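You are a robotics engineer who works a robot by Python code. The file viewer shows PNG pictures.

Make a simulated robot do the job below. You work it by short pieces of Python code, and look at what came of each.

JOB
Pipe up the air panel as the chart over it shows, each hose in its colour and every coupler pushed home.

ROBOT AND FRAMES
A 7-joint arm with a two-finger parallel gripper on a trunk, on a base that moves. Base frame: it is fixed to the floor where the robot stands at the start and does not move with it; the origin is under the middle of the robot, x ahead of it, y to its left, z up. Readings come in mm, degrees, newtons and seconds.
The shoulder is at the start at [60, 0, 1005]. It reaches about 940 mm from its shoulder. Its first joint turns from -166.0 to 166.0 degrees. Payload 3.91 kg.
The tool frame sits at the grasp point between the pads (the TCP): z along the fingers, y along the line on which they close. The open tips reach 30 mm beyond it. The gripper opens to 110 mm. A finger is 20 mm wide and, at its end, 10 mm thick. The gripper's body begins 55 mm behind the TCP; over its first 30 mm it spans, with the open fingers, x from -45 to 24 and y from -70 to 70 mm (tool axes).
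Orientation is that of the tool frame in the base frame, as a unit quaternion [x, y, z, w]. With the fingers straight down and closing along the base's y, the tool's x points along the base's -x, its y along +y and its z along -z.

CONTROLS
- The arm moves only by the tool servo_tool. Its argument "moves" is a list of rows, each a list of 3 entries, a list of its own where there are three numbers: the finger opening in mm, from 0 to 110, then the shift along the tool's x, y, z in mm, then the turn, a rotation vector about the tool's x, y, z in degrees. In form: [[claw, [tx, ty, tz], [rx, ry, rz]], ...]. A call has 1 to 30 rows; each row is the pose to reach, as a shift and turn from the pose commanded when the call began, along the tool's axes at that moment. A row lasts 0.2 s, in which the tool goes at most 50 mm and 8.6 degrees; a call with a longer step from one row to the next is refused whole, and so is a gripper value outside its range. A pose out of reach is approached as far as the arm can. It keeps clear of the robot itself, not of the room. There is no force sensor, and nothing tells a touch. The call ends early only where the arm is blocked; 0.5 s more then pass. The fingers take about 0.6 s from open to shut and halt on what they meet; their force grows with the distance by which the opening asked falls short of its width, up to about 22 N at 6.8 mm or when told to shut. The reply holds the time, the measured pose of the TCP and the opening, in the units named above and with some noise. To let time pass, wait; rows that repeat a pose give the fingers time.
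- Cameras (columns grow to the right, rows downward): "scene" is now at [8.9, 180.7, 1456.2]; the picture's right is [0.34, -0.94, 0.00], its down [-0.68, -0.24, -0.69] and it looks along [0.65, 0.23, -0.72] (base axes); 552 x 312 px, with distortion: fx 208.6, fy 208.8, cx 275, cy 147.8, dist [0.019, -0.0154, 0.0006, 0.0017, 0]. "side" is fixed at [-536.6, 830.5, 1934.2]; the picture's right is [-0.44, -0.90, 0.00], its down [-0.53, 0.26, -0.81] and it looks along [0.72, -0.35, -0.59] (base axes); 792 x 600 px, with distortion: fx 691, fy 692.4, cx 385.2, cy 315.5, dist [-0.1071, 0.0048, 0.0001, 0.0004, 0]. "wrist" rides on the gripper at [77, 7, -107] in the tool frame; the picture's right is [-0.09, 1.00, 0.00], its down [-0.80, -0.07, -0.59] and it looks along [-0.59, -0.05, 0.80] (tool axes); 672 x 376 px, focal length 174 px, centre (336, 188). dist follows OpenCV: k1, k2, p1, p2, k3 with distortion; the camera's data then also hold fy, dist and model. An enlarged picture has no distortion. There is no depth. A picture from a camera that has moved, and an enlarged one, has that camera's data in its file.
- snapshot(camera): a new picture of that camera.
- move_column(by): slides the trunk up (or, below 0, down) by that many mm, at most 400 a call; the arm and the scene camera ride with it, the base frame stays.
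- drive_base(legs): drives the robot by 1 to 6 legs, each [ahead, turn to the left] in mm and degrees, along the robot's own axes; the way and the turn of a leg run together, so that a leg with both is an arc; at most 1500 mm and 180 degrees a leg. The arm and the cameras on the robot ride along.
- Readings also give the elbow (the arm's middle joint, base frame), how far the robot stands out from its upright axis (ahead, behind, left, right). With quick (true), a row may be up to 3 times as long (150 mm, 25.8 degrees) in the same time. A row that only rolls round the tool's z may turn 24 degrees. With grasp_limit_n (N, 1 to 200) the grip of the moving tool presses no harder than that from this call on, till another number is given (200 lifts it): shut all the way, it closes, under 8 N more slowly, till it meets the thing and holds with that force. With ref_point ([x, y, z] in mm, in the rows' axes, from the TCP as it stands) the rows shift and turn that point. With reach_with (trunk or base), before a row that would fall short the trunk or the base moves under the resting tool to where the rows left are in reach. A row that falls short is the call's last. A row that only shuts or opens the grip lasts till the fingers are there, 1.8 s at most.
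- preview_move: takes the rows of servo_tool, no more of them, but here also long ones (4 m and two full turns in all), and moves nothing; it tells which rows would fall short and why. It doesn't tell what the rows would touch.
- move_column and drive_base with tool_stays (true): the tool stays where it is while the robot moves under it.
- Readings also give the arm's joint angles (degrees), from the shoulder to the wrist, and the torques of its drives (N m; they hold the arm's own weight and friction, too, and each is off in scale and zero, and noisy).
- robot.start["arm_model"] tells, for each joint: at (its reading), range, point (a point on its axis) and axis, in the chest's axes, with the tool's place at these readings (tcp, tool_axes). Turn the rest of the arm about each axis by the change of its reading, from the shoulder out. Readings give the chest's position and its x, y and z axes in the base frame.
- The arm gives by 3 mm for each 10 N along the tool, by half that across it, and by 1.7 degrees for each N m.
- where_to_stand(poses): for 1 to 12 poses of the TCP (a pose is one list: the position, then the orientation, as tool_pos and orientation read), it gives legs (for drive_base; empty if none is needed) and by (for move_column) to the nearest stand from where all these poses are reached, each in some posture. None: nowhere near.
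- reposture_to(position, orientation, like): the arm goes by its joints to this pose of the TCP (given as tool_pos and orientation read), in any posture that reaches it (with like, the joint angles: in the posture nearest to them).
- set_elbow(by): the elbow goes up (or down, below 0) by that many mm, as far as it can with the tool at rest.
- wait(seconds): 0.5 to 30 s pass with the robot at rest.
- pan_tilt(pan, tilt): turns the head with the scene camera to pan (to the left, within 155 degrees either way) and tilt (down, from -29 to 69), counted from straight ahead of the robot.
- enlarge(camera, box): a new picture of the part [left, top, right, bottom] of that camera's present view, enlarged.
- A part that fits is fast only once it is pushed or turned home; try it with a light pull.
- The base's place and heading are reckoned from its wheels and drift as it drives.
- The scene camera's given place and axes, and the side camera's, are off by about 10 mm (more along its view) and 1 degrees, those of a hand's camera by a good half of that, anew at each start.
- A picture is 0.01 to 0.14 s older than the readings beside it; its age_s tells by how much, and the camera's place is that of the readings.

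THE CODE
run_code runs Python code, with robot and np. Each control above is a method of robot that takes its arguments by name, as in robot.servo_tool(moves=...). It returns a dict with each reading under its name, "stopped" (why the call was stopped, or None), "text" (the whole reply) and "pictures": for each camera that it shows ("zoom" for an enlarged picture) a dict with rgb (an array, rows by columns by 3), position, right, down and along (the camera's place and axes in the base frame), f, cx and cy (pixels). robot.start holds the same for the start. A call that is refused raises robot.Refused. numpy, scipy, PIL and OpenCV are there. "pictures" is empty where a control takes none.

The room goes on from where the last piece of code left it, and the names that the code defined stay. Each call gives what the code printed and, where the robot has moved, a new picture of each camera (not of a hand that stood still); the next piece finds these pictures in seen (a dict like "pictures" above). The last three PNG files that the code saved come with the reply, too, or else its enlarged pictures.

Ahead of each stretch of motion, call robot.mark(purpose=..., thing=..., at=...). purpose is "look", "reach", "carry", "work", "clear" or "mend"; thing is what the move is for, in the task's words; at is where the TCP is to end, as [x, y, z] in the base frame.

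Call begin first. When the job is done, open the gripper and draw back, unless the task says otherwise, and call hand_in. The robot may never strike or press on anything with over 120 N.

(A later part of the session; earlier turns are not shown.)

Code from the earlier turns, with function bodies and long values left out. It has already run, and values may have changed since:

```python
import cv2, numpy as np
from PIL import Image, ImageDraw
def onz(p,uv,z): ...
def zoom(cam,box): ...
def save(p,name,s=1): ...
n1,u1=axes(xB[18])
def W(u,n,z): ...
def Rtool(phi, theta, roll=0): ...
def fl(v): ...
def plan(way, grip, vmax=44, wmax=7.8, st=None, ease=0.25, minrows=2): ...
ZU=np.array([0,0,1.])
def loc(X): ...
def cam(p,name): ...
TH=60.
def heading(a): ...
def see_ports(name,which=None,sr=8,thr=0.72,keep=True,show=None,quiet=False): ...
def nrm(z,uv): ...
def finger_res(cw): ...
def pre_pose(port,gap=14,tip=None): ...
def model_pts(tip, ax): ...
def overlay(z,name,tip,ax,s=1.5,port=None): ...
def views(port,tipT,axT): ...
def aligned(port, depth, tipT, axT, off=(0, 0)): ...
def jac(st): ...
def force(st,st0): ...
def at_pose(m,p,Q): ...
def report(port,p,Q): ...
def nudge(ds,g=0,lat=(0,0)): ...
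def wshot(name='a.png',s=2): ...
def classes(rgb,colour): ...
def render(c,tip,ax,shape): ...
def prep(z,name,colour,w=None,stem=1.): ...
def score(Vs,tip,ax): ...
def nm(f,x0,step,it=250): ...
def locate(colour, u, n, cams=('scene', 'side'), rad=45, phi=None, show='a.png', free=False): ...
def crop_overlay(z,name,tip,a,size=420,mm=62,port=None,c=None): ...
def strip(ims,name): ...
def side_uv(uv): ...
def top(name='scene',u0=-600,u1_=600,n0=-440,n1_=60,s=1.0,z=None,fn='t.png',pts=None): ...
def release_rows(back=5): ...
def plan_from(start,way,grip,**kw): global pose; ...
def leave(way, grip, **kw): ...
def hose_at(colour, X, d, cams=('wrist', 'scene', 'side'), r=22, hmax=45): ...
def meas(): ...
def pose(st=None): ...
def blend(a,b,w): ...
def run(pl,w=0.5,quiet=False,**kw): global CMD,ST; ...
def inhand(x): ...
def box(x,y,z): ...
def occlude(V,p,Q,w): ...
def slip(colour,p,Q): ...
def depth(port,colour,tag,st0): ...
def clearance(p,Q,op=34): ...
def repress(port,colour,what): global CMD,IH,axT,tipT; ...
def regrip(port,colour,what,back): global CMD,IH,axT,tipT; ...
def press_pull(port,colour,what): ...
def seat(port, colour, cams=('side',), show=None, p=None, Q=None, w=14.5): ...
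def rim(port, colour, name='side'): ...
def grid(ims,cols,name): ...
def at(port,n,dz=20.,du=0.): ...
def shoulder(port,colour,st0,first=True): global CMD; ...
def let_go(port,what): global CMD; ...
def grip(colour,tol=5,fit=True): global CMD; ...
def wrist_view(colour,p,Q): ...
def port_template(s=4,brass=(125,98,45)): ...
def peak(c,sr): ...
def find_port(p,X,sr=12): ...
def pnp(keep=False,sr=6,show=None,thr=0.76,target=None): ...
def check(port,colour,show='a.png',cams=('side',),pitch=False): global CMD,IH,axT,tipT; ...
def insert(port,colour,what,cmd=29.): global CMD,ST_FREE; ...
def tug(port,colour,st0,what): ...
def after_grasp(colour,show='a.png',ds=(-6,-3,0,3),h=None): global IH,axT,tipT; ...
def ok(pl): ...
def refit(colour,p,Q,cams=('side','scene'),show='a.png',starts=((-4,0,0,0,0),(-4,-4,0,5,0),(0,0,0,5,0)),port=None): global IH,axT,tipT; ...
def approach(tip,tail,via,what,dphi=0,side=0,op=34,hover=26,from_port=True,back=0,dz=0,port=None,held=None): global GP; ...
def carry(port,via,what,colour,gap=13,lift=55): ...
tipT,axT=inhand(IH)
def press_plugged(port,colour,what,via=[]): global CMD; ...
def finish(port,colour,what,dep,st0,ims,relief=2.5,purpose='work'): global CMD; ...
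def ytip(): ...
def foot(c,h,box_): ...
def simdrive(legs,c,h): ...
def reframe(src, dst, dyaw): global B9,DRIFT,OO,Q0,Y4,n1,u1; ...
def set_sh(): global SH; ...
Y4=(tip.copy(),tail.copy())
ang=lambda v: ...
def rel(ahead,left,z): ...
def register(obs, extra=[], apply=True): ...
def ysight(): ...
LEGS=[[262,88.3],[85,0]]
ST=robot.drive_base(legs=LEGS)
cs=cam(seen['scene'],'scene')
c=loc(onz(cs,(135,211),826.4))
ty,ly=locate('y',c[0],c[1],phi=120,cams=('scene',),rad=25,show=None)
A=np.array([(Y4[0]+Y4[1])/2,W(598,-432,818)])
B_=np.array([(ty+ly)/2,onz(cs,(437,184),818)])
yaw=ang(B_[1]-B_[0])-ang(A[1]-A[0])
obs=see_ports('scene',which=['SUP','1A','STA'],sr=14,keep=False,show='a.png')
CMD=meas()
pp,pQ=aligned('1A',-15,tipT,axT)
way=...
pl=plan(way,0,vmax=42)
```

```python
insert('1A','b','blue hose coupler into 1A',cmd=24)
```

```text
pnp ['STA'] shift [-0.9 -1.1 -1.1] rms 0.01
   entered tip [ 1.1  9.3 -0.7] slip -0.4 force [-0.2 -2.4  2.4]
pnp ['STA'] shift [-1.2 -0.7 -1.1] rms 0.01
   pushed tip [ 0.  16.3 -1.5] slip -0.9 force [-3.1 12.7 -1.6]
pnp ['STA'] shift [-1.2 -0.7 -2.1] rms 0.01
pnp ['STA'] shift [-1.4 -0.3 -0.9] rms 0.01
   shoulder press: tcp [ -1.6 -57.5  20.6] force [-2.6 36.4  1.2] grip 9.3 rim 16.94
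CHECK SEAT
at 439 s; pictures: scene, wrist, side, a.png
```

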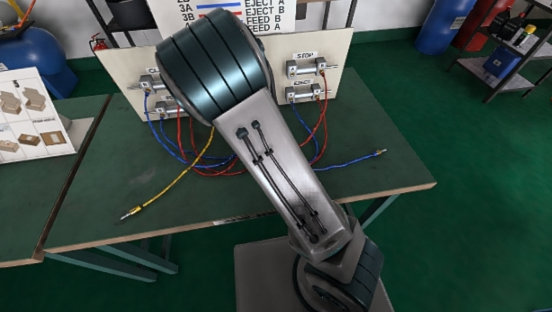

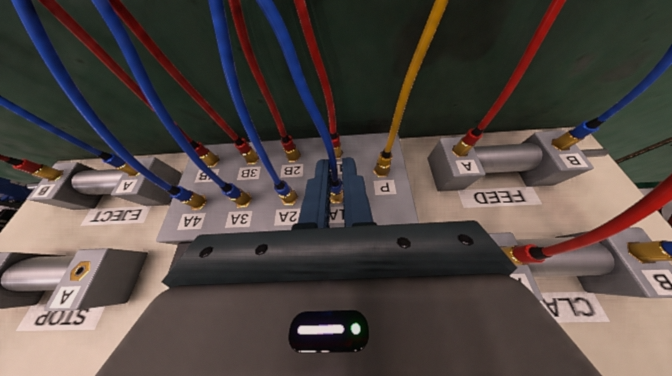

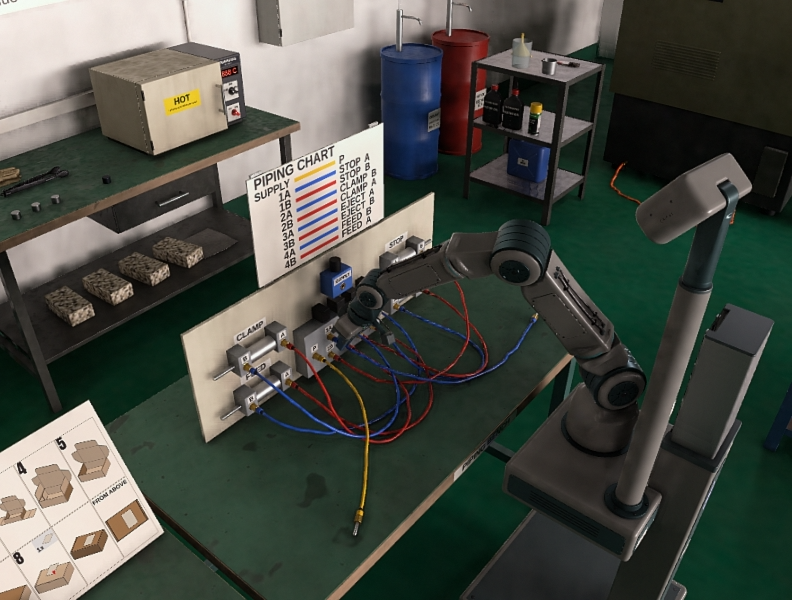

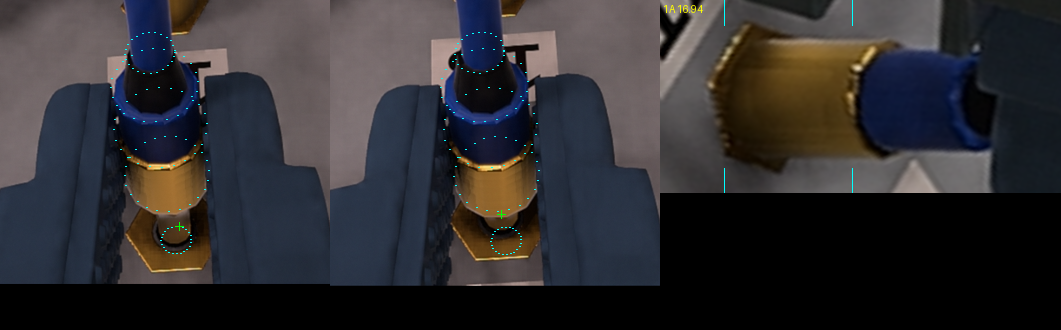

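```python
r,im=tug('1A','b',ST_FREE,'blue hose coupler in 1A'); im.save('b.png')
c=loc(onz(cam(robot.snapshot(camera='scene')['pictures']['scene'],'scene'),(381,152),826.4)); print(c)
tip,tail=locate('b',c[0],c[1],phi=-70,rad=25); print(loc(tip),loc(tail))
```

```text
tug: force [ -0.5 -10.9   1.2] grip 5.1 rim 16.67
[ 474.3 -286.3  826.4]
coupler b sleeve u,n,phi [ 461.9 -289.8  -77.8] score per view 213
[ 499.1 -281.8  826.4] [ 434.6 -295.7  826.4]
at 441 s; pictures: scene, wrist, side, b.png, a.png
```

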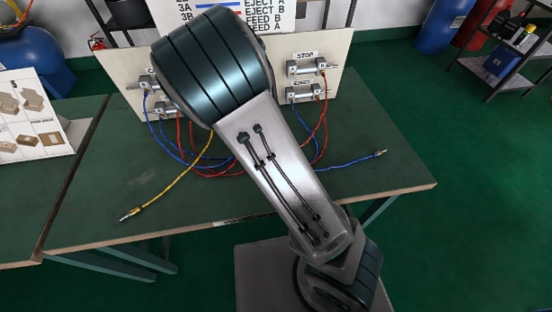

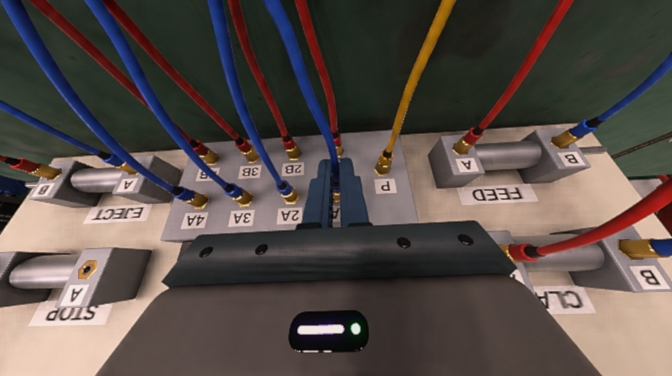

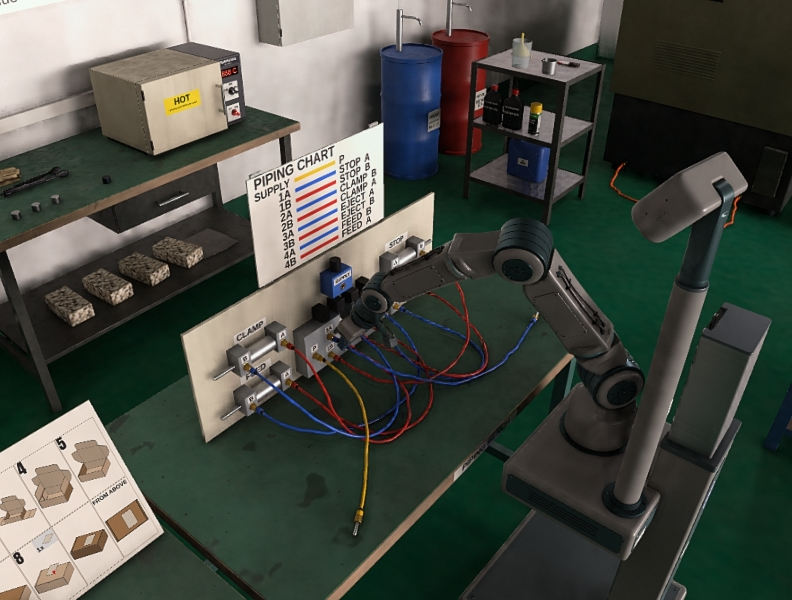

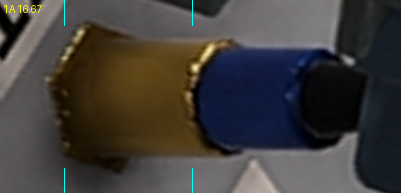

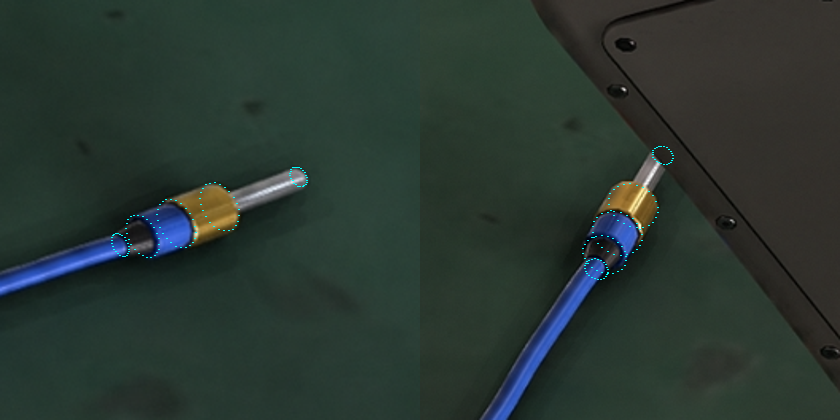

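```python
approach(tip,tail,[(W(-20,-130,1090),Rtool(-5,TH)),(W(230,-210,1110),Rtool(-40,TH)),(W(425,-290,1030),Rtool(-72,TH))],"blue hose's free coupler",port='1A',held='blue hose coupler in 1A')
grip('b')
```

```text
21 rows: every row is in reach | clearance ('valve', 42.3) | wrist from shoulder [359, 514]
t 446.2 at [ 441.8 -295.   880.4] grip 34.6 q [-102.  -30. -126.  133.  -89.   44.  122.] off [-0.5 -0.9  4.1] 0.47
coupler b sleeve u,n,phi [ 462.5 -290.3  -79. ] score per view 188
   fixed cameras minus wrist [-0.6  0.6  0. ]
t 447.7 at [ 443.2 -295.2  852.9] grip 13.1 q [-104.  -36. -127.  133.  -95.   48.  128.] off [ 0.8 -1.2  2.6] 0.48
in hand [ 0.3 -1.7  0.  -0.1  0. ] score 63
at 448 s; pictures: scene, wrist, side, b.png, a.png
```

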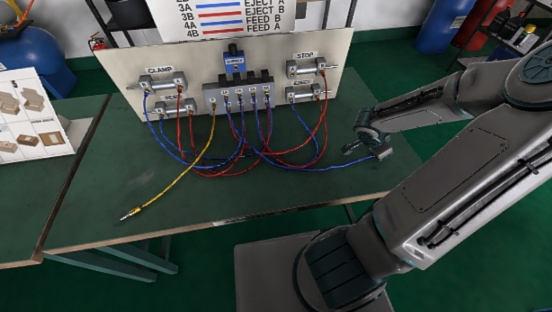

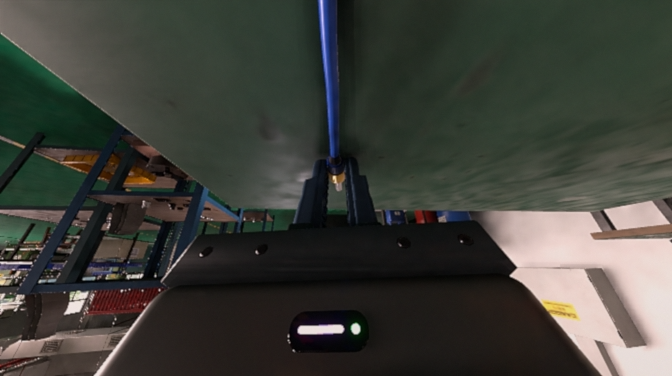

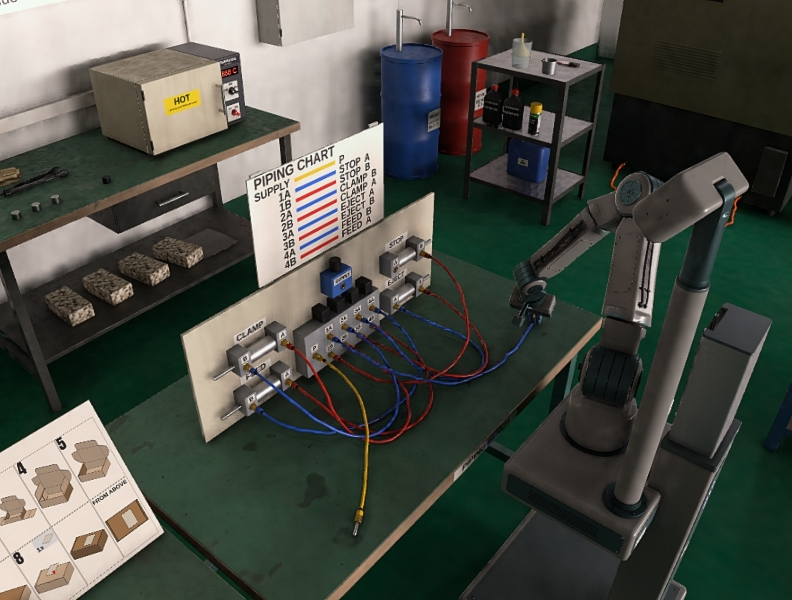

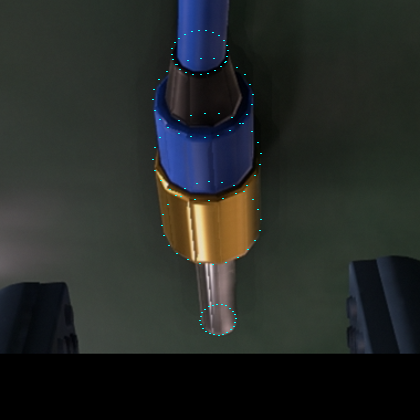

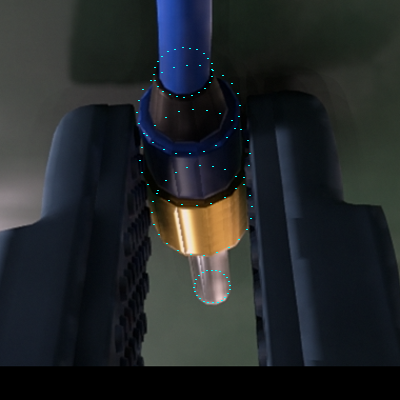

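```python
carry('STA',[(W(420,-290,1050),Rtool(-62,TH)),(W(270,-220,1100),Rtool(-20,TH))],'blue hose coupler to STOP A','b')
```

```text
16 rows: every row is in reach | clearance ('cylR', 47.6) | wrist from shoulder [361, 489]
t 451.4 at [ 203.   -68.7 1017.3] grip 13.7 q [-120.  -34. -107.  108.  -57.   40.   39.] off [-0.5  2.6 -2.1] 0.29
pnp ['SUP', 'STA'] shift [-1.4 -0.8 -0. ] rms 0.01
in hand [ 0.3 -1.7  0.  -0.1  0. ] -> [ 0.  -2.1 -0.2  2.  -0.5] score 128
tip rel STA [ -1.04 -11.46  -0.81] axis [ 1.24 99.92  3.8 ]
at 451 s; pictures: scene, wrist, side, a.png
```

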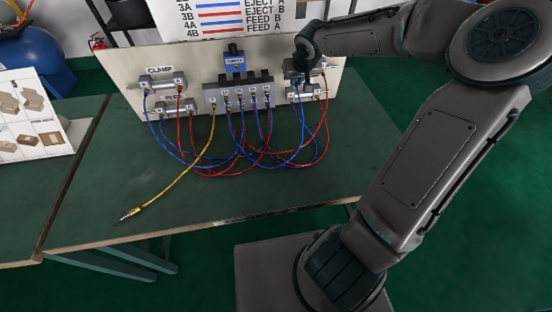

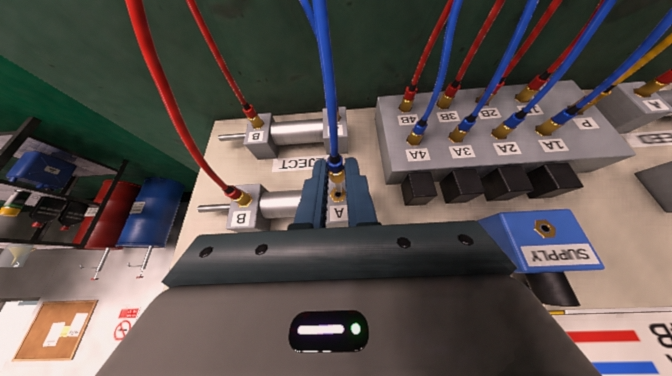

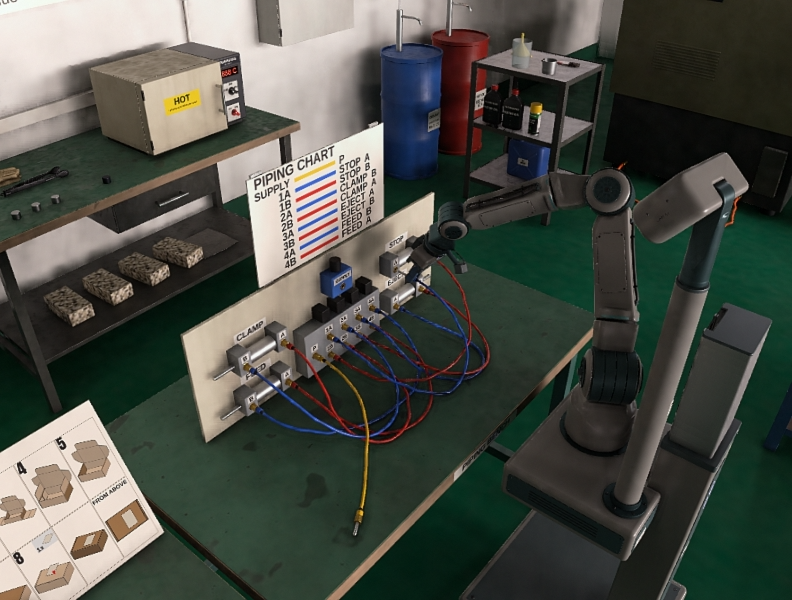

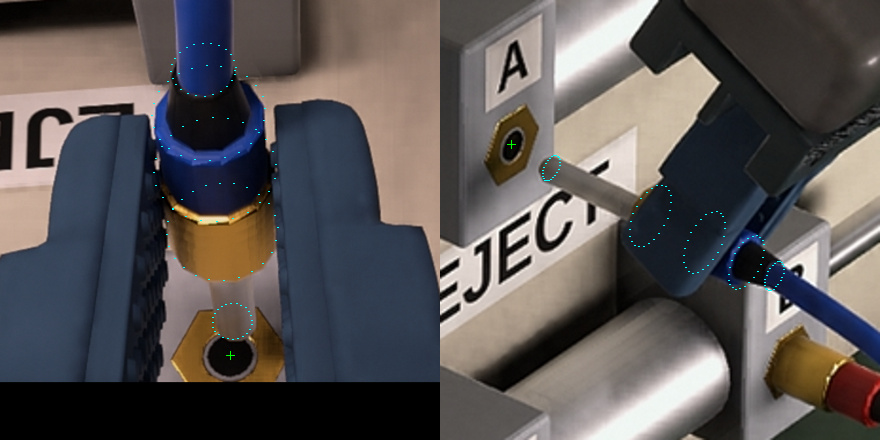

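```python
insert('STA','b','blue hose coupler into STOP A',cmd=24.5)
```

```text
pnp ['SUP'] shift [-1.1 -0.8 -0.2] rms 0.01
   entered tip [ 0.2  9.3 -0.2] slip 0.1 force [ 0.7 -4.2  4.6]
pnp ['SUP'] shift [-1.  -0.6 -0.3] rms 0.01
   pushed tip [ 0.5 16.7 -0.4] slip -1.9 force [1.4 9.  5.7]
pnp ['SUP'] shift [-1.6 -1.4 -0.2] rms 0.01
pnp ['SUP'] shift [-1.4 -1.1  0.5] rms 0.01
   shoulder press: tcp [ -0.6 -51.3  19.3] force [ 0.9 22.   4.5] grip 9.2 rim 16.91
   tug: force [-0.9 -8.5  2.3] grip 5.3 rim 16.62
at 459 s; pictures: scene, wrist, side, a.png
```

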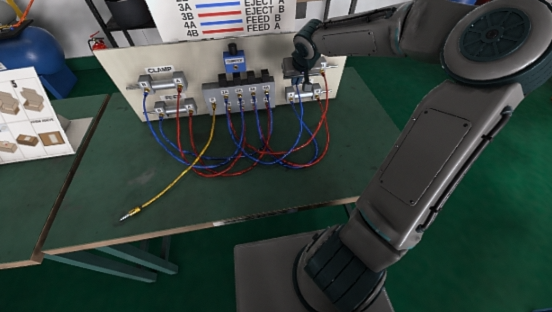

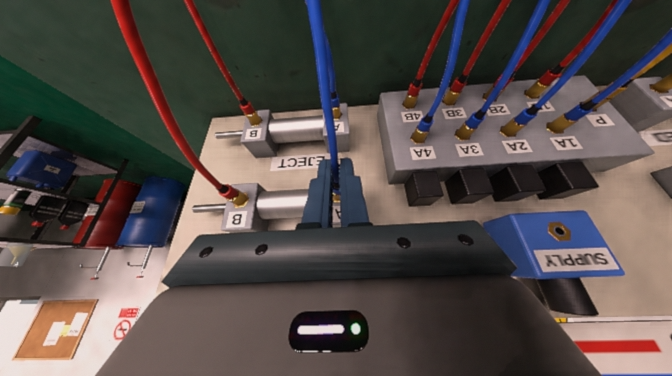

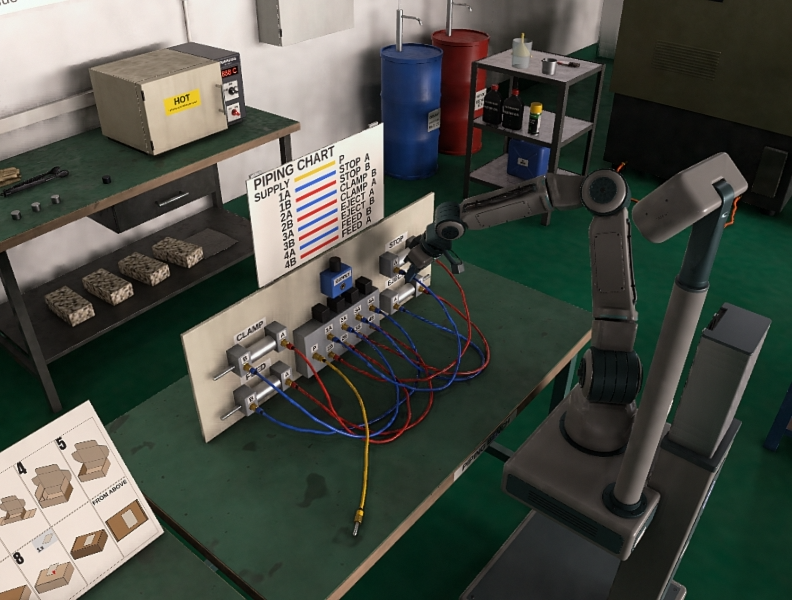

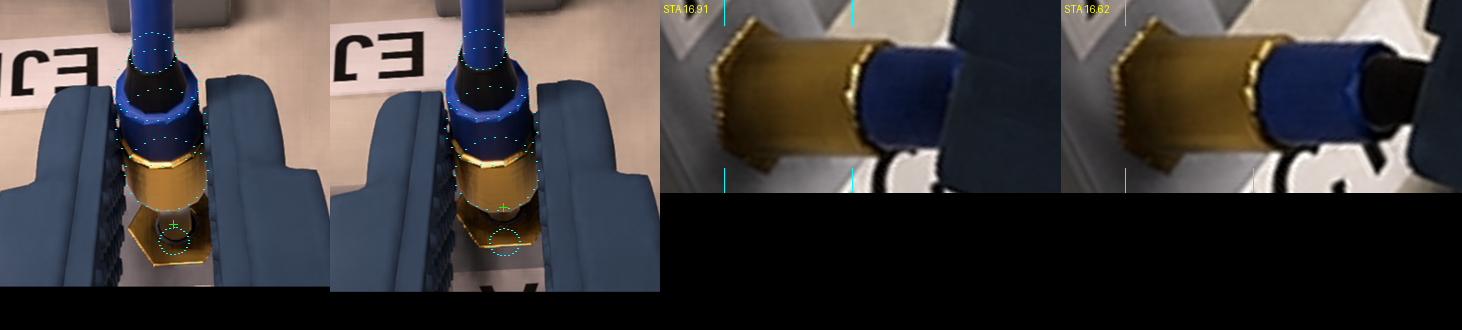

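```python
tip,tail=locate('y',-360,-361,phi=120,rad=25,show='c.png'); print(loc(tip),loc(tail))
approach(tip,tail,[(W(150,-150,1130),Rtool(8,TH)),(W(-120,-270,1110),Rtool(55,TH)),(W(-320,-345,1030),Rtool(98,TH))],"yellow hose's free coupler",dphi=-12,port='STA',held='blue hose coupler in STOP A')
grip('y')
```

```text
coupler y sleeve u,n,phi [-359.6 -360.8  119.6] score per view 333
[-392.7 -379.6  826.4] [-335.3 -347.   826.4]
22 rows: every row is in reach | clearance ('cylR', 42.5) | wrist from shoulder [441, 504]
t 466.5 at [-343.8 -352.1  875. ] grip 33.2 q [ -66.   35.  -16.  106.   62.   38. -103.] off [-2.7  1.3 -1.3] 0.61
coupler y sleeve u,n,phi [-359.  -357.6  119.7] score per view 227
   fixed cameras minus wrist [-0.7 -3.2  0. ]
t 467.8 at [-340.  -353.4  851.8] grip 13.7 q [ -64.   37.  -13.  107.   65.   36. -109.] off [1.2 0.  1.5] 0.19
in hand [ 1.5 -1.4 -0.1 -0.2  2.7] score 123
at 468 s; pictures: scene, wrist, side, c.png, b.png, a.png
```

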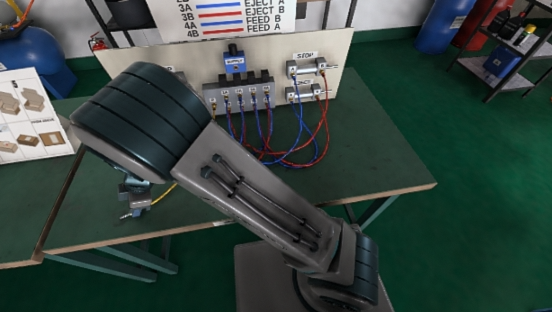

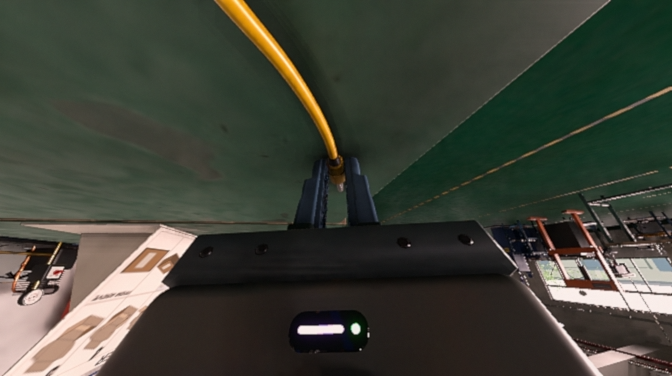

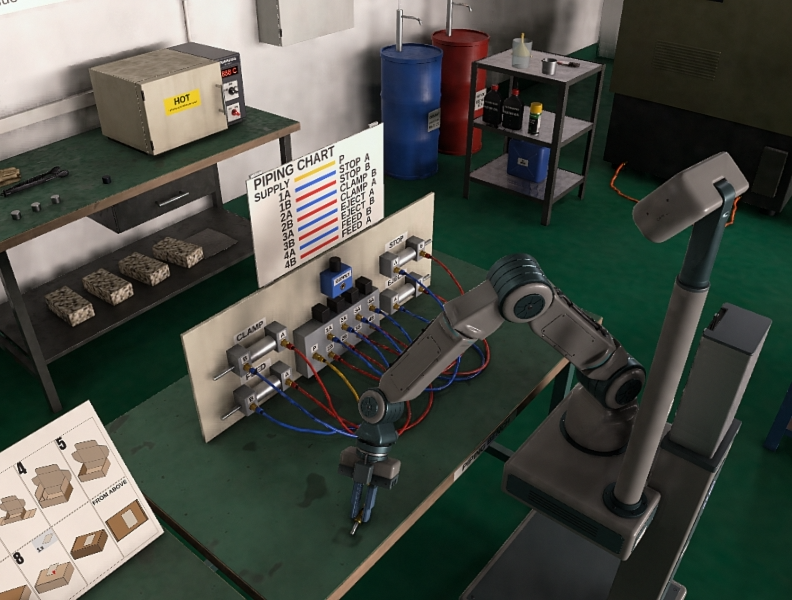

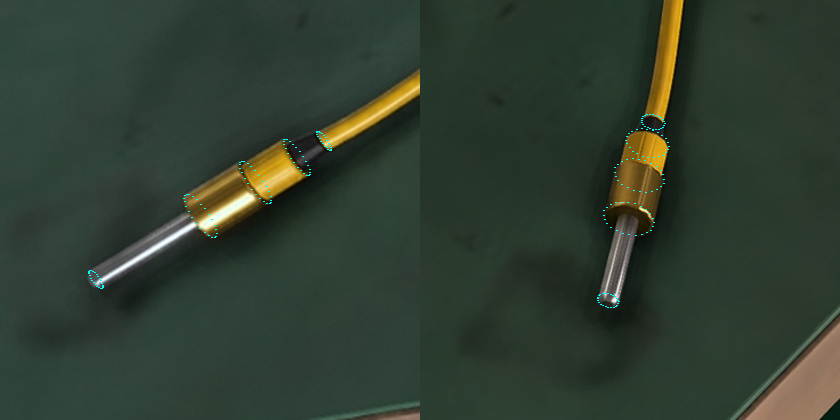

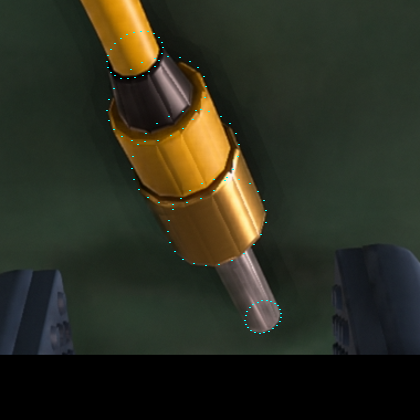

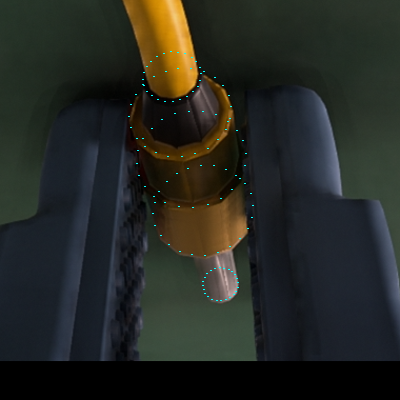

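```python
carry('SUP',[(W(-290,-290,1030),Rtool(82,TH)),(W(-130,-205,1115),Rtool(30,TH))],'yellow hose coupler to SUPPLY','y',lift=45)
```

```text
19 rows: every row is in reach | clearance ('valve', 48.4) | wrist from shoulder [485, 529]
t 472.1 at [   3.1  -68.9 1068.7] grip 13.7 q [-64.  26. -59.  99.  23.  39.   1.] off [1.  3.7 0.6] 0.5
pnp ['SUP'] shift [-1.3 -0.6 -0.1] rms 0.01
in hand [ 1.5 -1.4 -0.1 -0.2  2.7] -> [-0.8 -0.3 -0.1 -0.5  2.9] score 138
tip rel SUP [ -1.09 -12.18   1.39] axis [-0.99 99.99 -0.51]
at 472 s; pictures: scene, wrist, side, a.png
```

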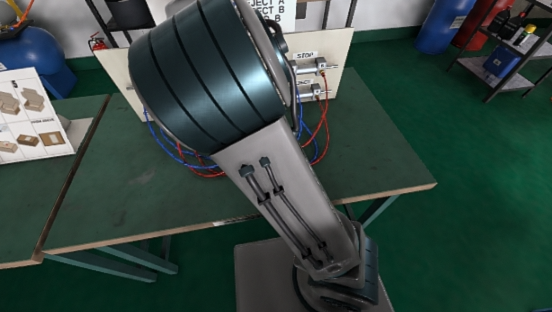

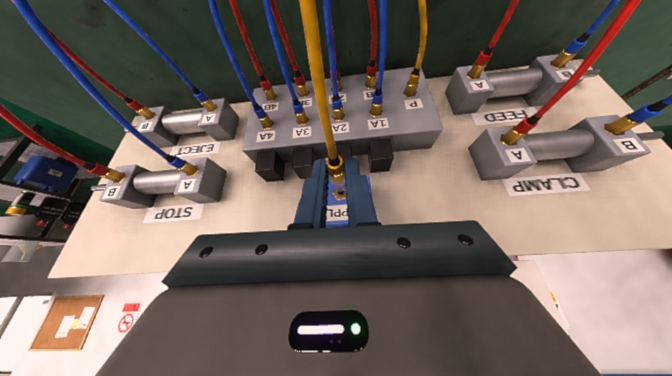

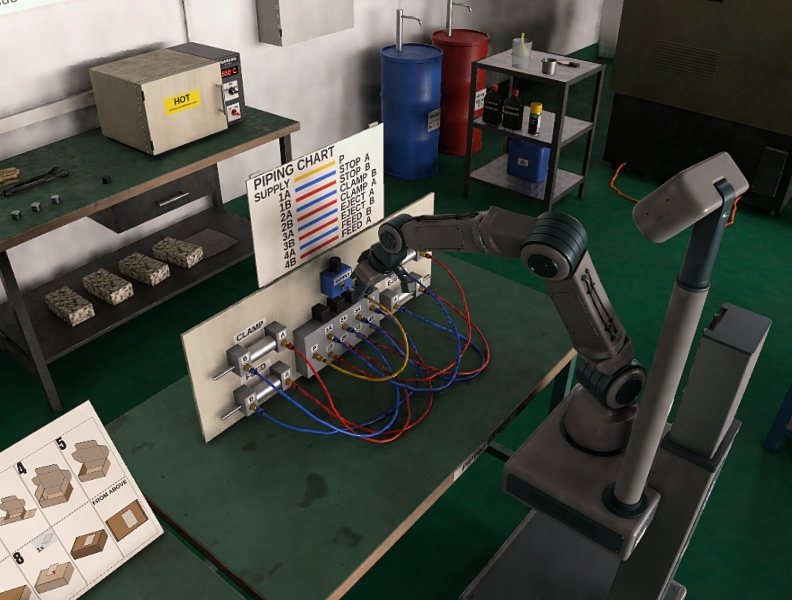

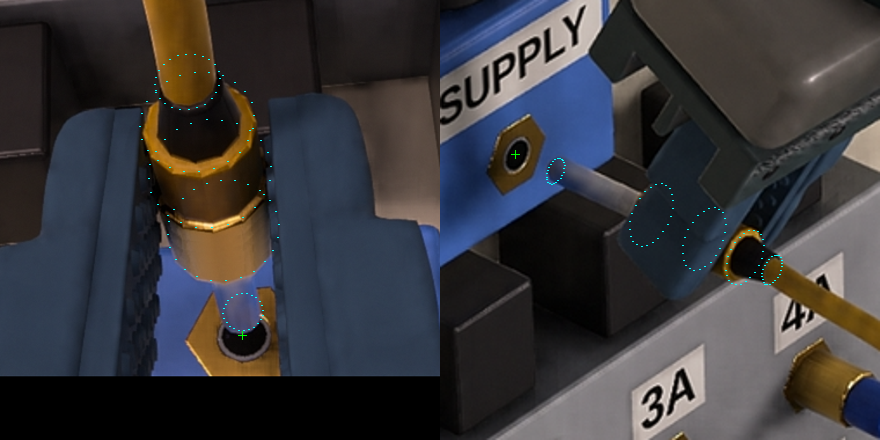

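```python
insert('SUP','y','yellow hose coupler into SUPPLY',cmd=24.5)
```

```text
pnp [] shift [-1.1 -0.8 -0.7] rms None
   entered tip [ 0.2 10.6  1.2] slip 0.2 force [ 2.1 -2.2  3.5]
pnp [] shift [-1.1 -0.8 -0.7] rms None
   pushed tip [ 1.2 19.8 -0.6] slip -0.2 force [3.2 6.  8.1]
pnp [] shift [-1.1 -0.8 -0.7] rms None
pnp [] shift [-1.1 -0.8 -0.7] rms None
   shoulder press: tcp [ -2.3 -57.2  19. ] force [-2.9 35.4  3. ] grip 8.4 rim nan
CHECK SEAT
at 478 s; pictures: scene, wrist, side, a.png
```

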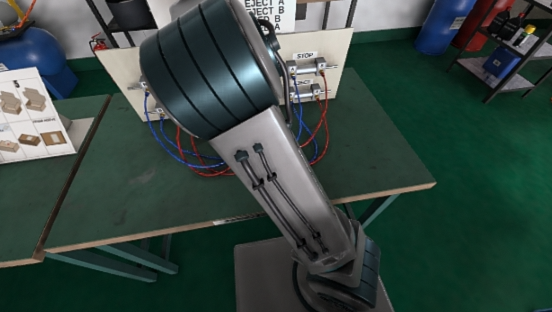

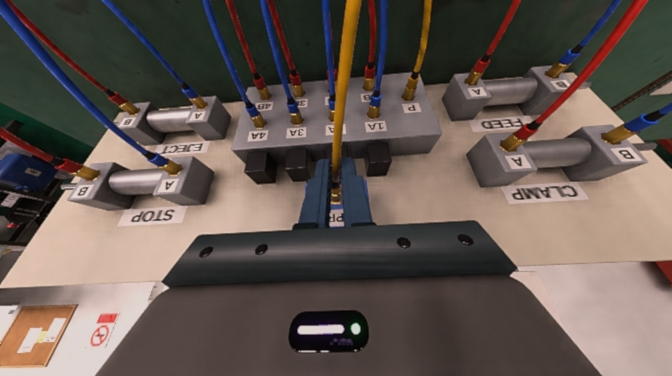

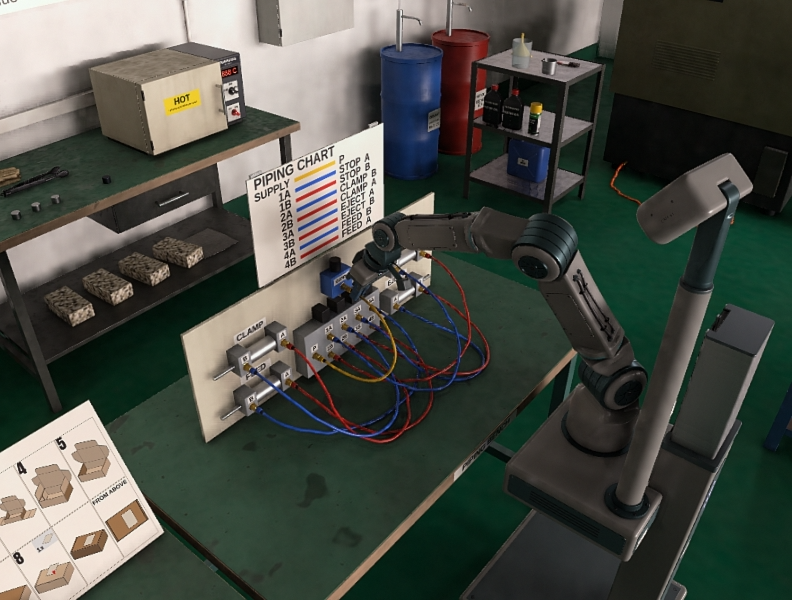

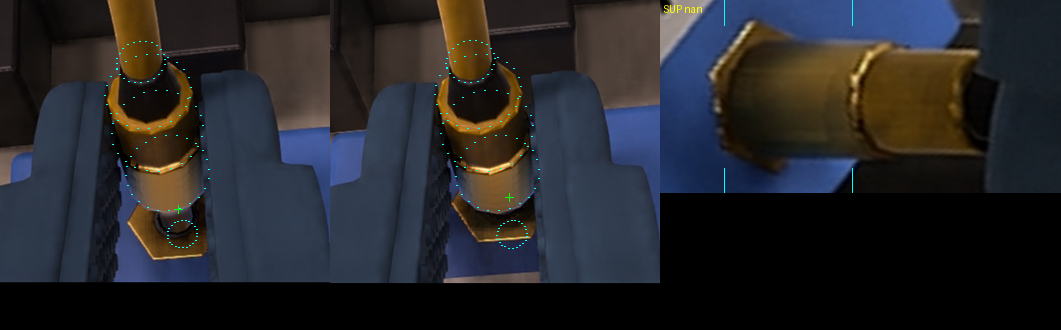

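```python
r,im=tug('SUP','y',ST_FREE,'yellow hose coupler in SUPPLY')
COL={'SUP':'y','P':'y','1A':'b','2A':'b','3A':'b','4A':'b','1B':'r','2B':'r','3B':'r','4B':'r','STA':'b','STB':'r','CLB':'b','CLA':'r','EJA':'b','EJB':'r','FDB':'b','FDA':'r'}
def allrims(name='side',fn='a.png'):
    out={k:rim(k,c,name) for k,c in COL.items()}; print({k:round(float(v[0]),1) for k,v in out.items()})
    ims=[v[1] for v in out.values()]; w,h=ims[0].size; S=Image.new('RGB',(w*4,h*5))
    for i,m in enumerate(ims): S.paste(m,(w*(i%4),h*(i//4)))
    S.save(fn)
allrims()
```

```text
tug: force [-0.1 -9.6  1.4] grip 5.3 rim nan
{'SUP': nan, 'P': nan, '1A': 17.3, '2A': 17.5, '3A': 17.3, '4A': 17.5, '1B': 17.0, '2B': 16.8, '3B': 17.0, '4B': 16.2, 'STA': 17.0, 'STB': 16.8, 'CLB': 17.5, 'CLA': 17.3, 'EJA': 17.1, 'EJB': 16.9, 'FDB': 17.6, 'FDA': 17.1}
at 479 s; pictures: scene, wrist, side, a.png
```

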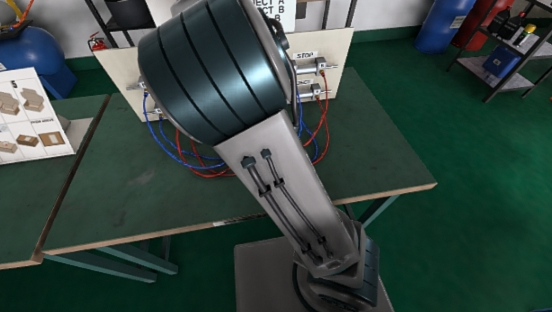

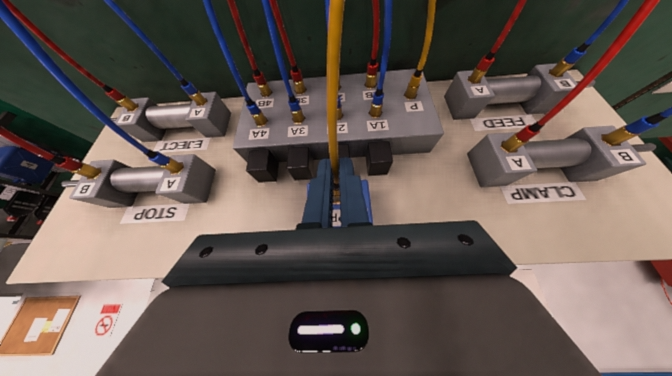

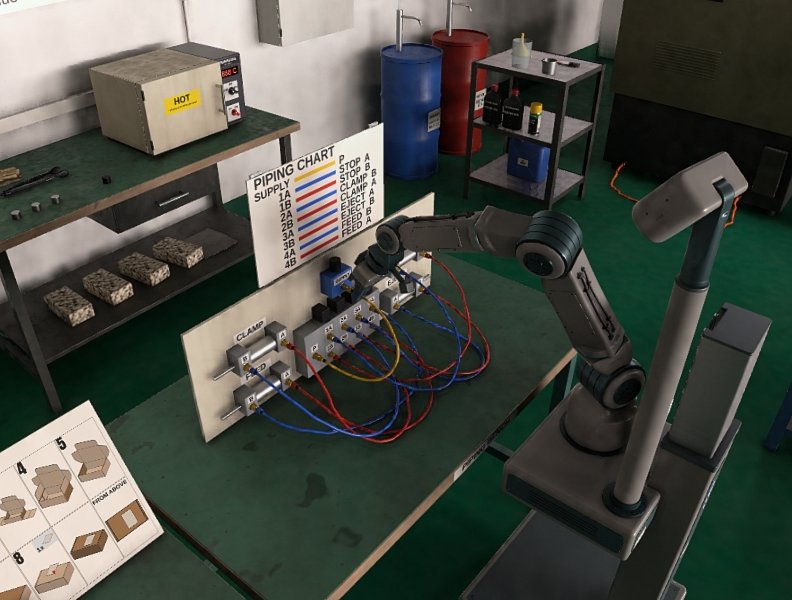

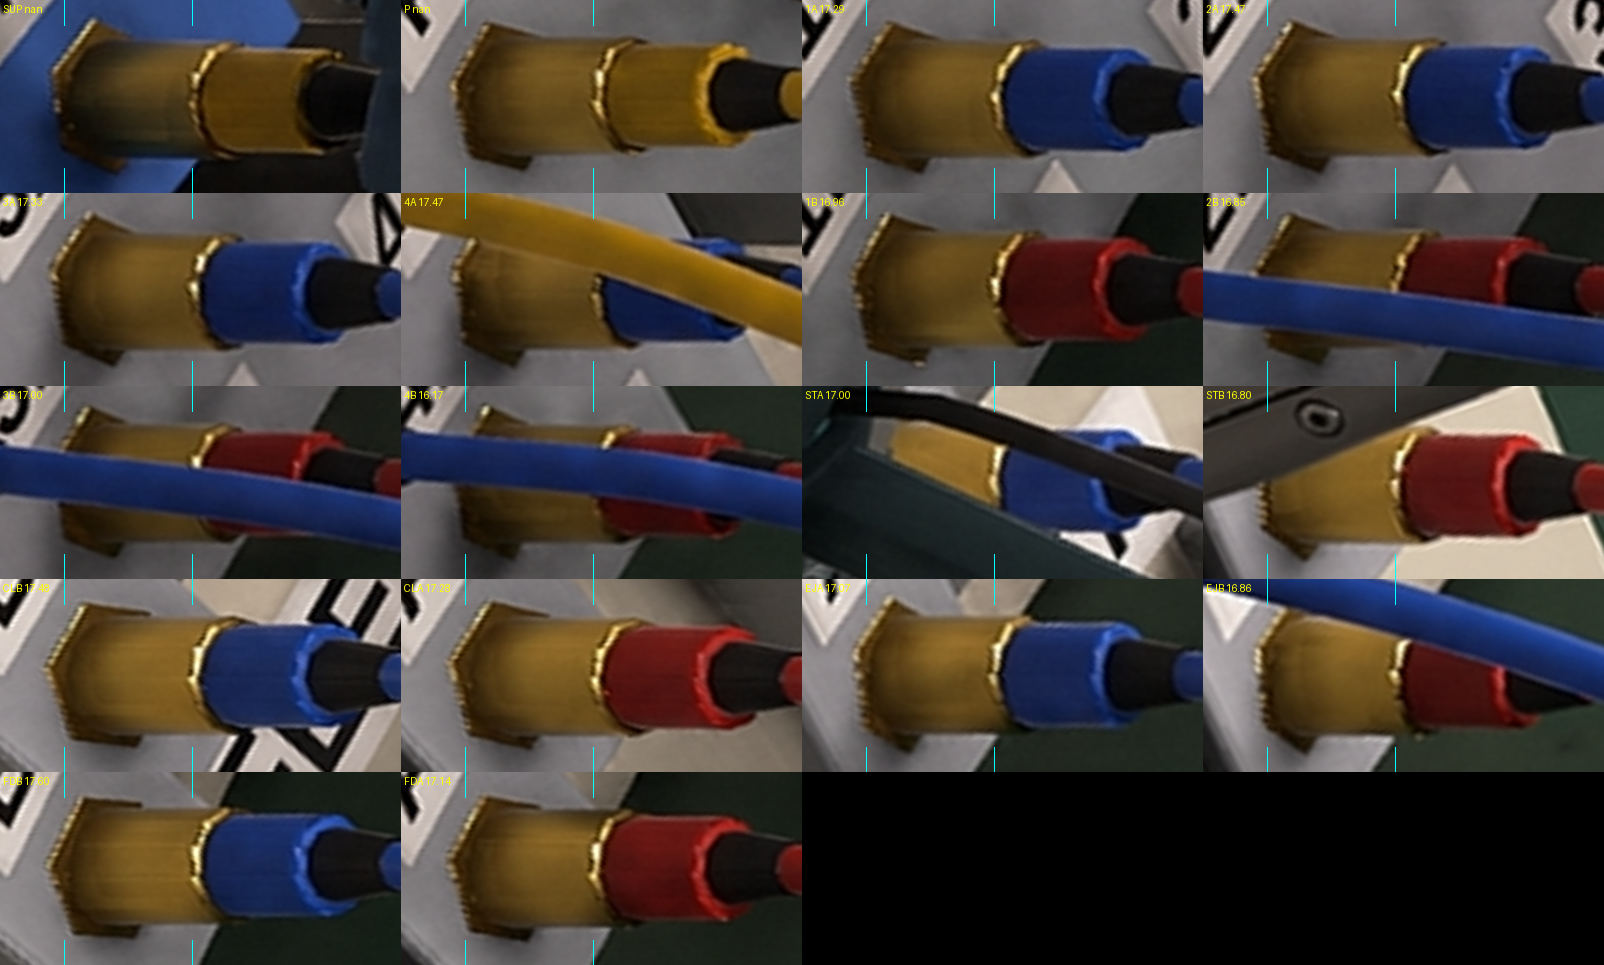

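```python
p,Q=CMD
way=[(p-n1*14+ZU*70,Q),(W(90,-190,1210),Rtool(-8,TH)),(W(330,-290,1220),Rtool(-20,TH))]
assert ok(plan(way,(26,70,.3,.9),vmax=45))
let_go('SUP','yellow hose coupler in SUPPLY')
robot.mark(purpose='clear',thing='yellow hose coupler in SUPPLY',at=fl(way[-1][0])); run(plan(way,(26,70,.3,.9),vmax=45))
save(zoom('side',[200,225,500,452]),'a.png')
z=zoom('scene',[125,35,345,185]); Image.fromarray(z['rgb']).resize((z['rgb'].shape[1]*2,z['rgb'].shape[0]*2),Image.LANCZOS).save('b.png')
save(zoom('side',[235,115,405,295]),'c.png')
```

```text
13 rows: every row is in reach | clearance ('valve', 42.5) | wrist from shoulder [476, 542]
t 483.3 at [ 331.  -286.6 1222.2] grip 70.3 q [-60. -42. -47. 110. -46.  75.  36.] off [1.  3.4 2.2] 0.33
at 483 s; pictures: scene, wrist, side, a.png, b.png, c.png
```

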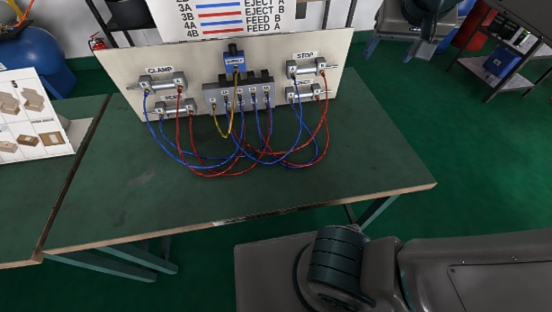

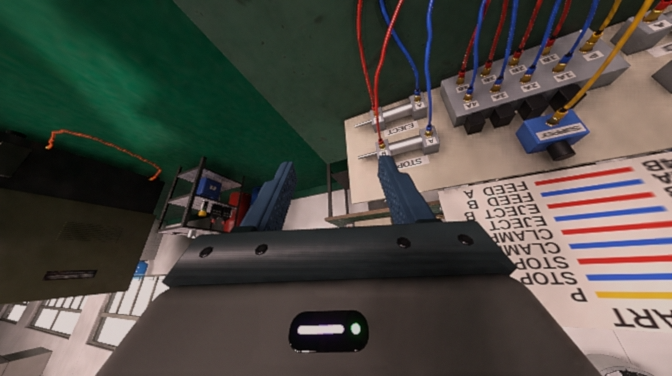

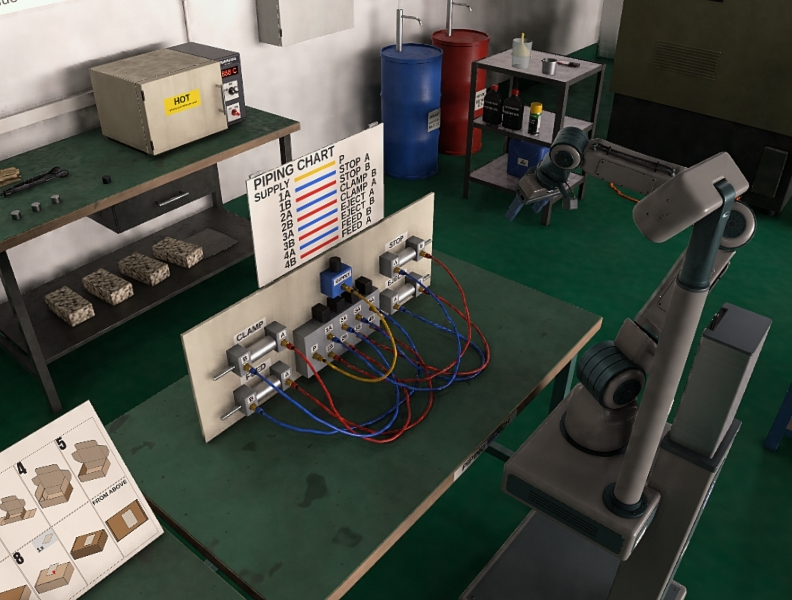

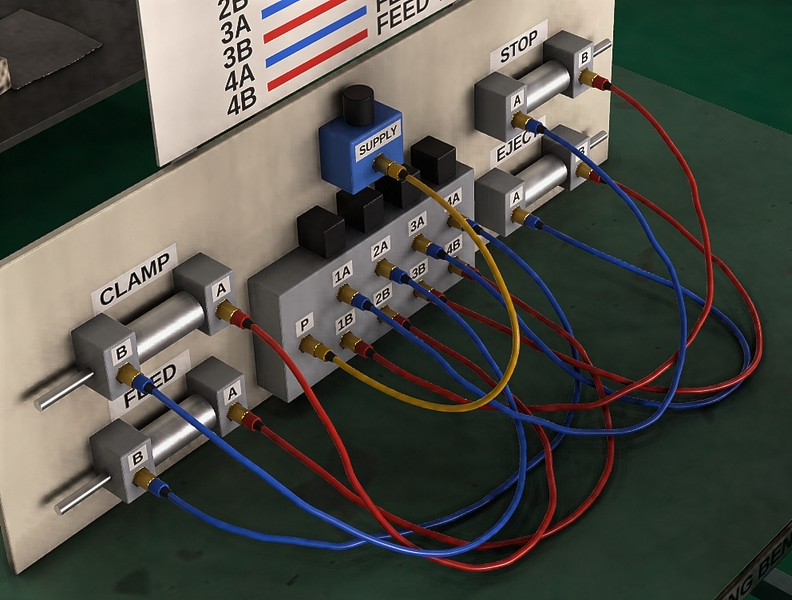

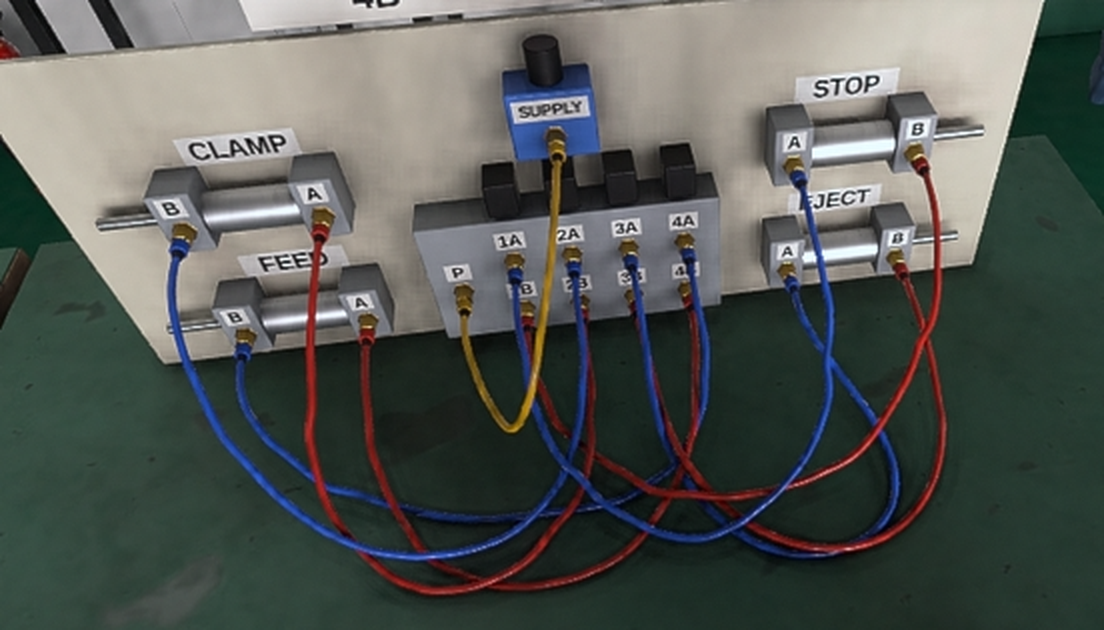

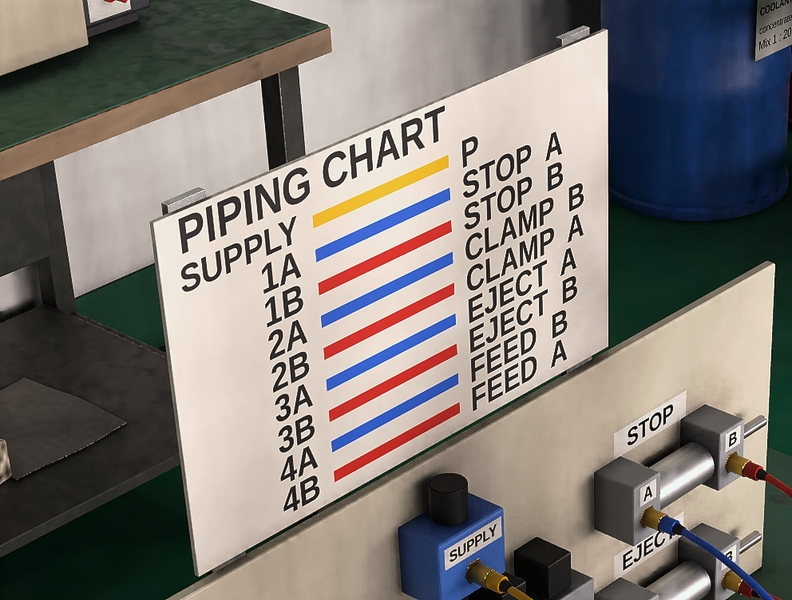

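```python
allrims('side','a.png')
save(zoom('wrist',[430,10,620,117]),'b.png')
```

```text
{'SUP': nan, 'P': nan, '1A': 17.3, '2A': 17.4, '3A': 17.4, '4A': nan, '1B': 17.0, '2B': 16.7, '3B': nan, '4B': 16.1, 'STA': 16.9, 'STB': 16.7, 'CLB': 17.5, 'CLA': 17.3, 'EJA': 17.0, 'EJB': 16.9, 'FDB': 17.6, 'FDA': 17.1}
at 483 s; pictures: a.png, b.png
```

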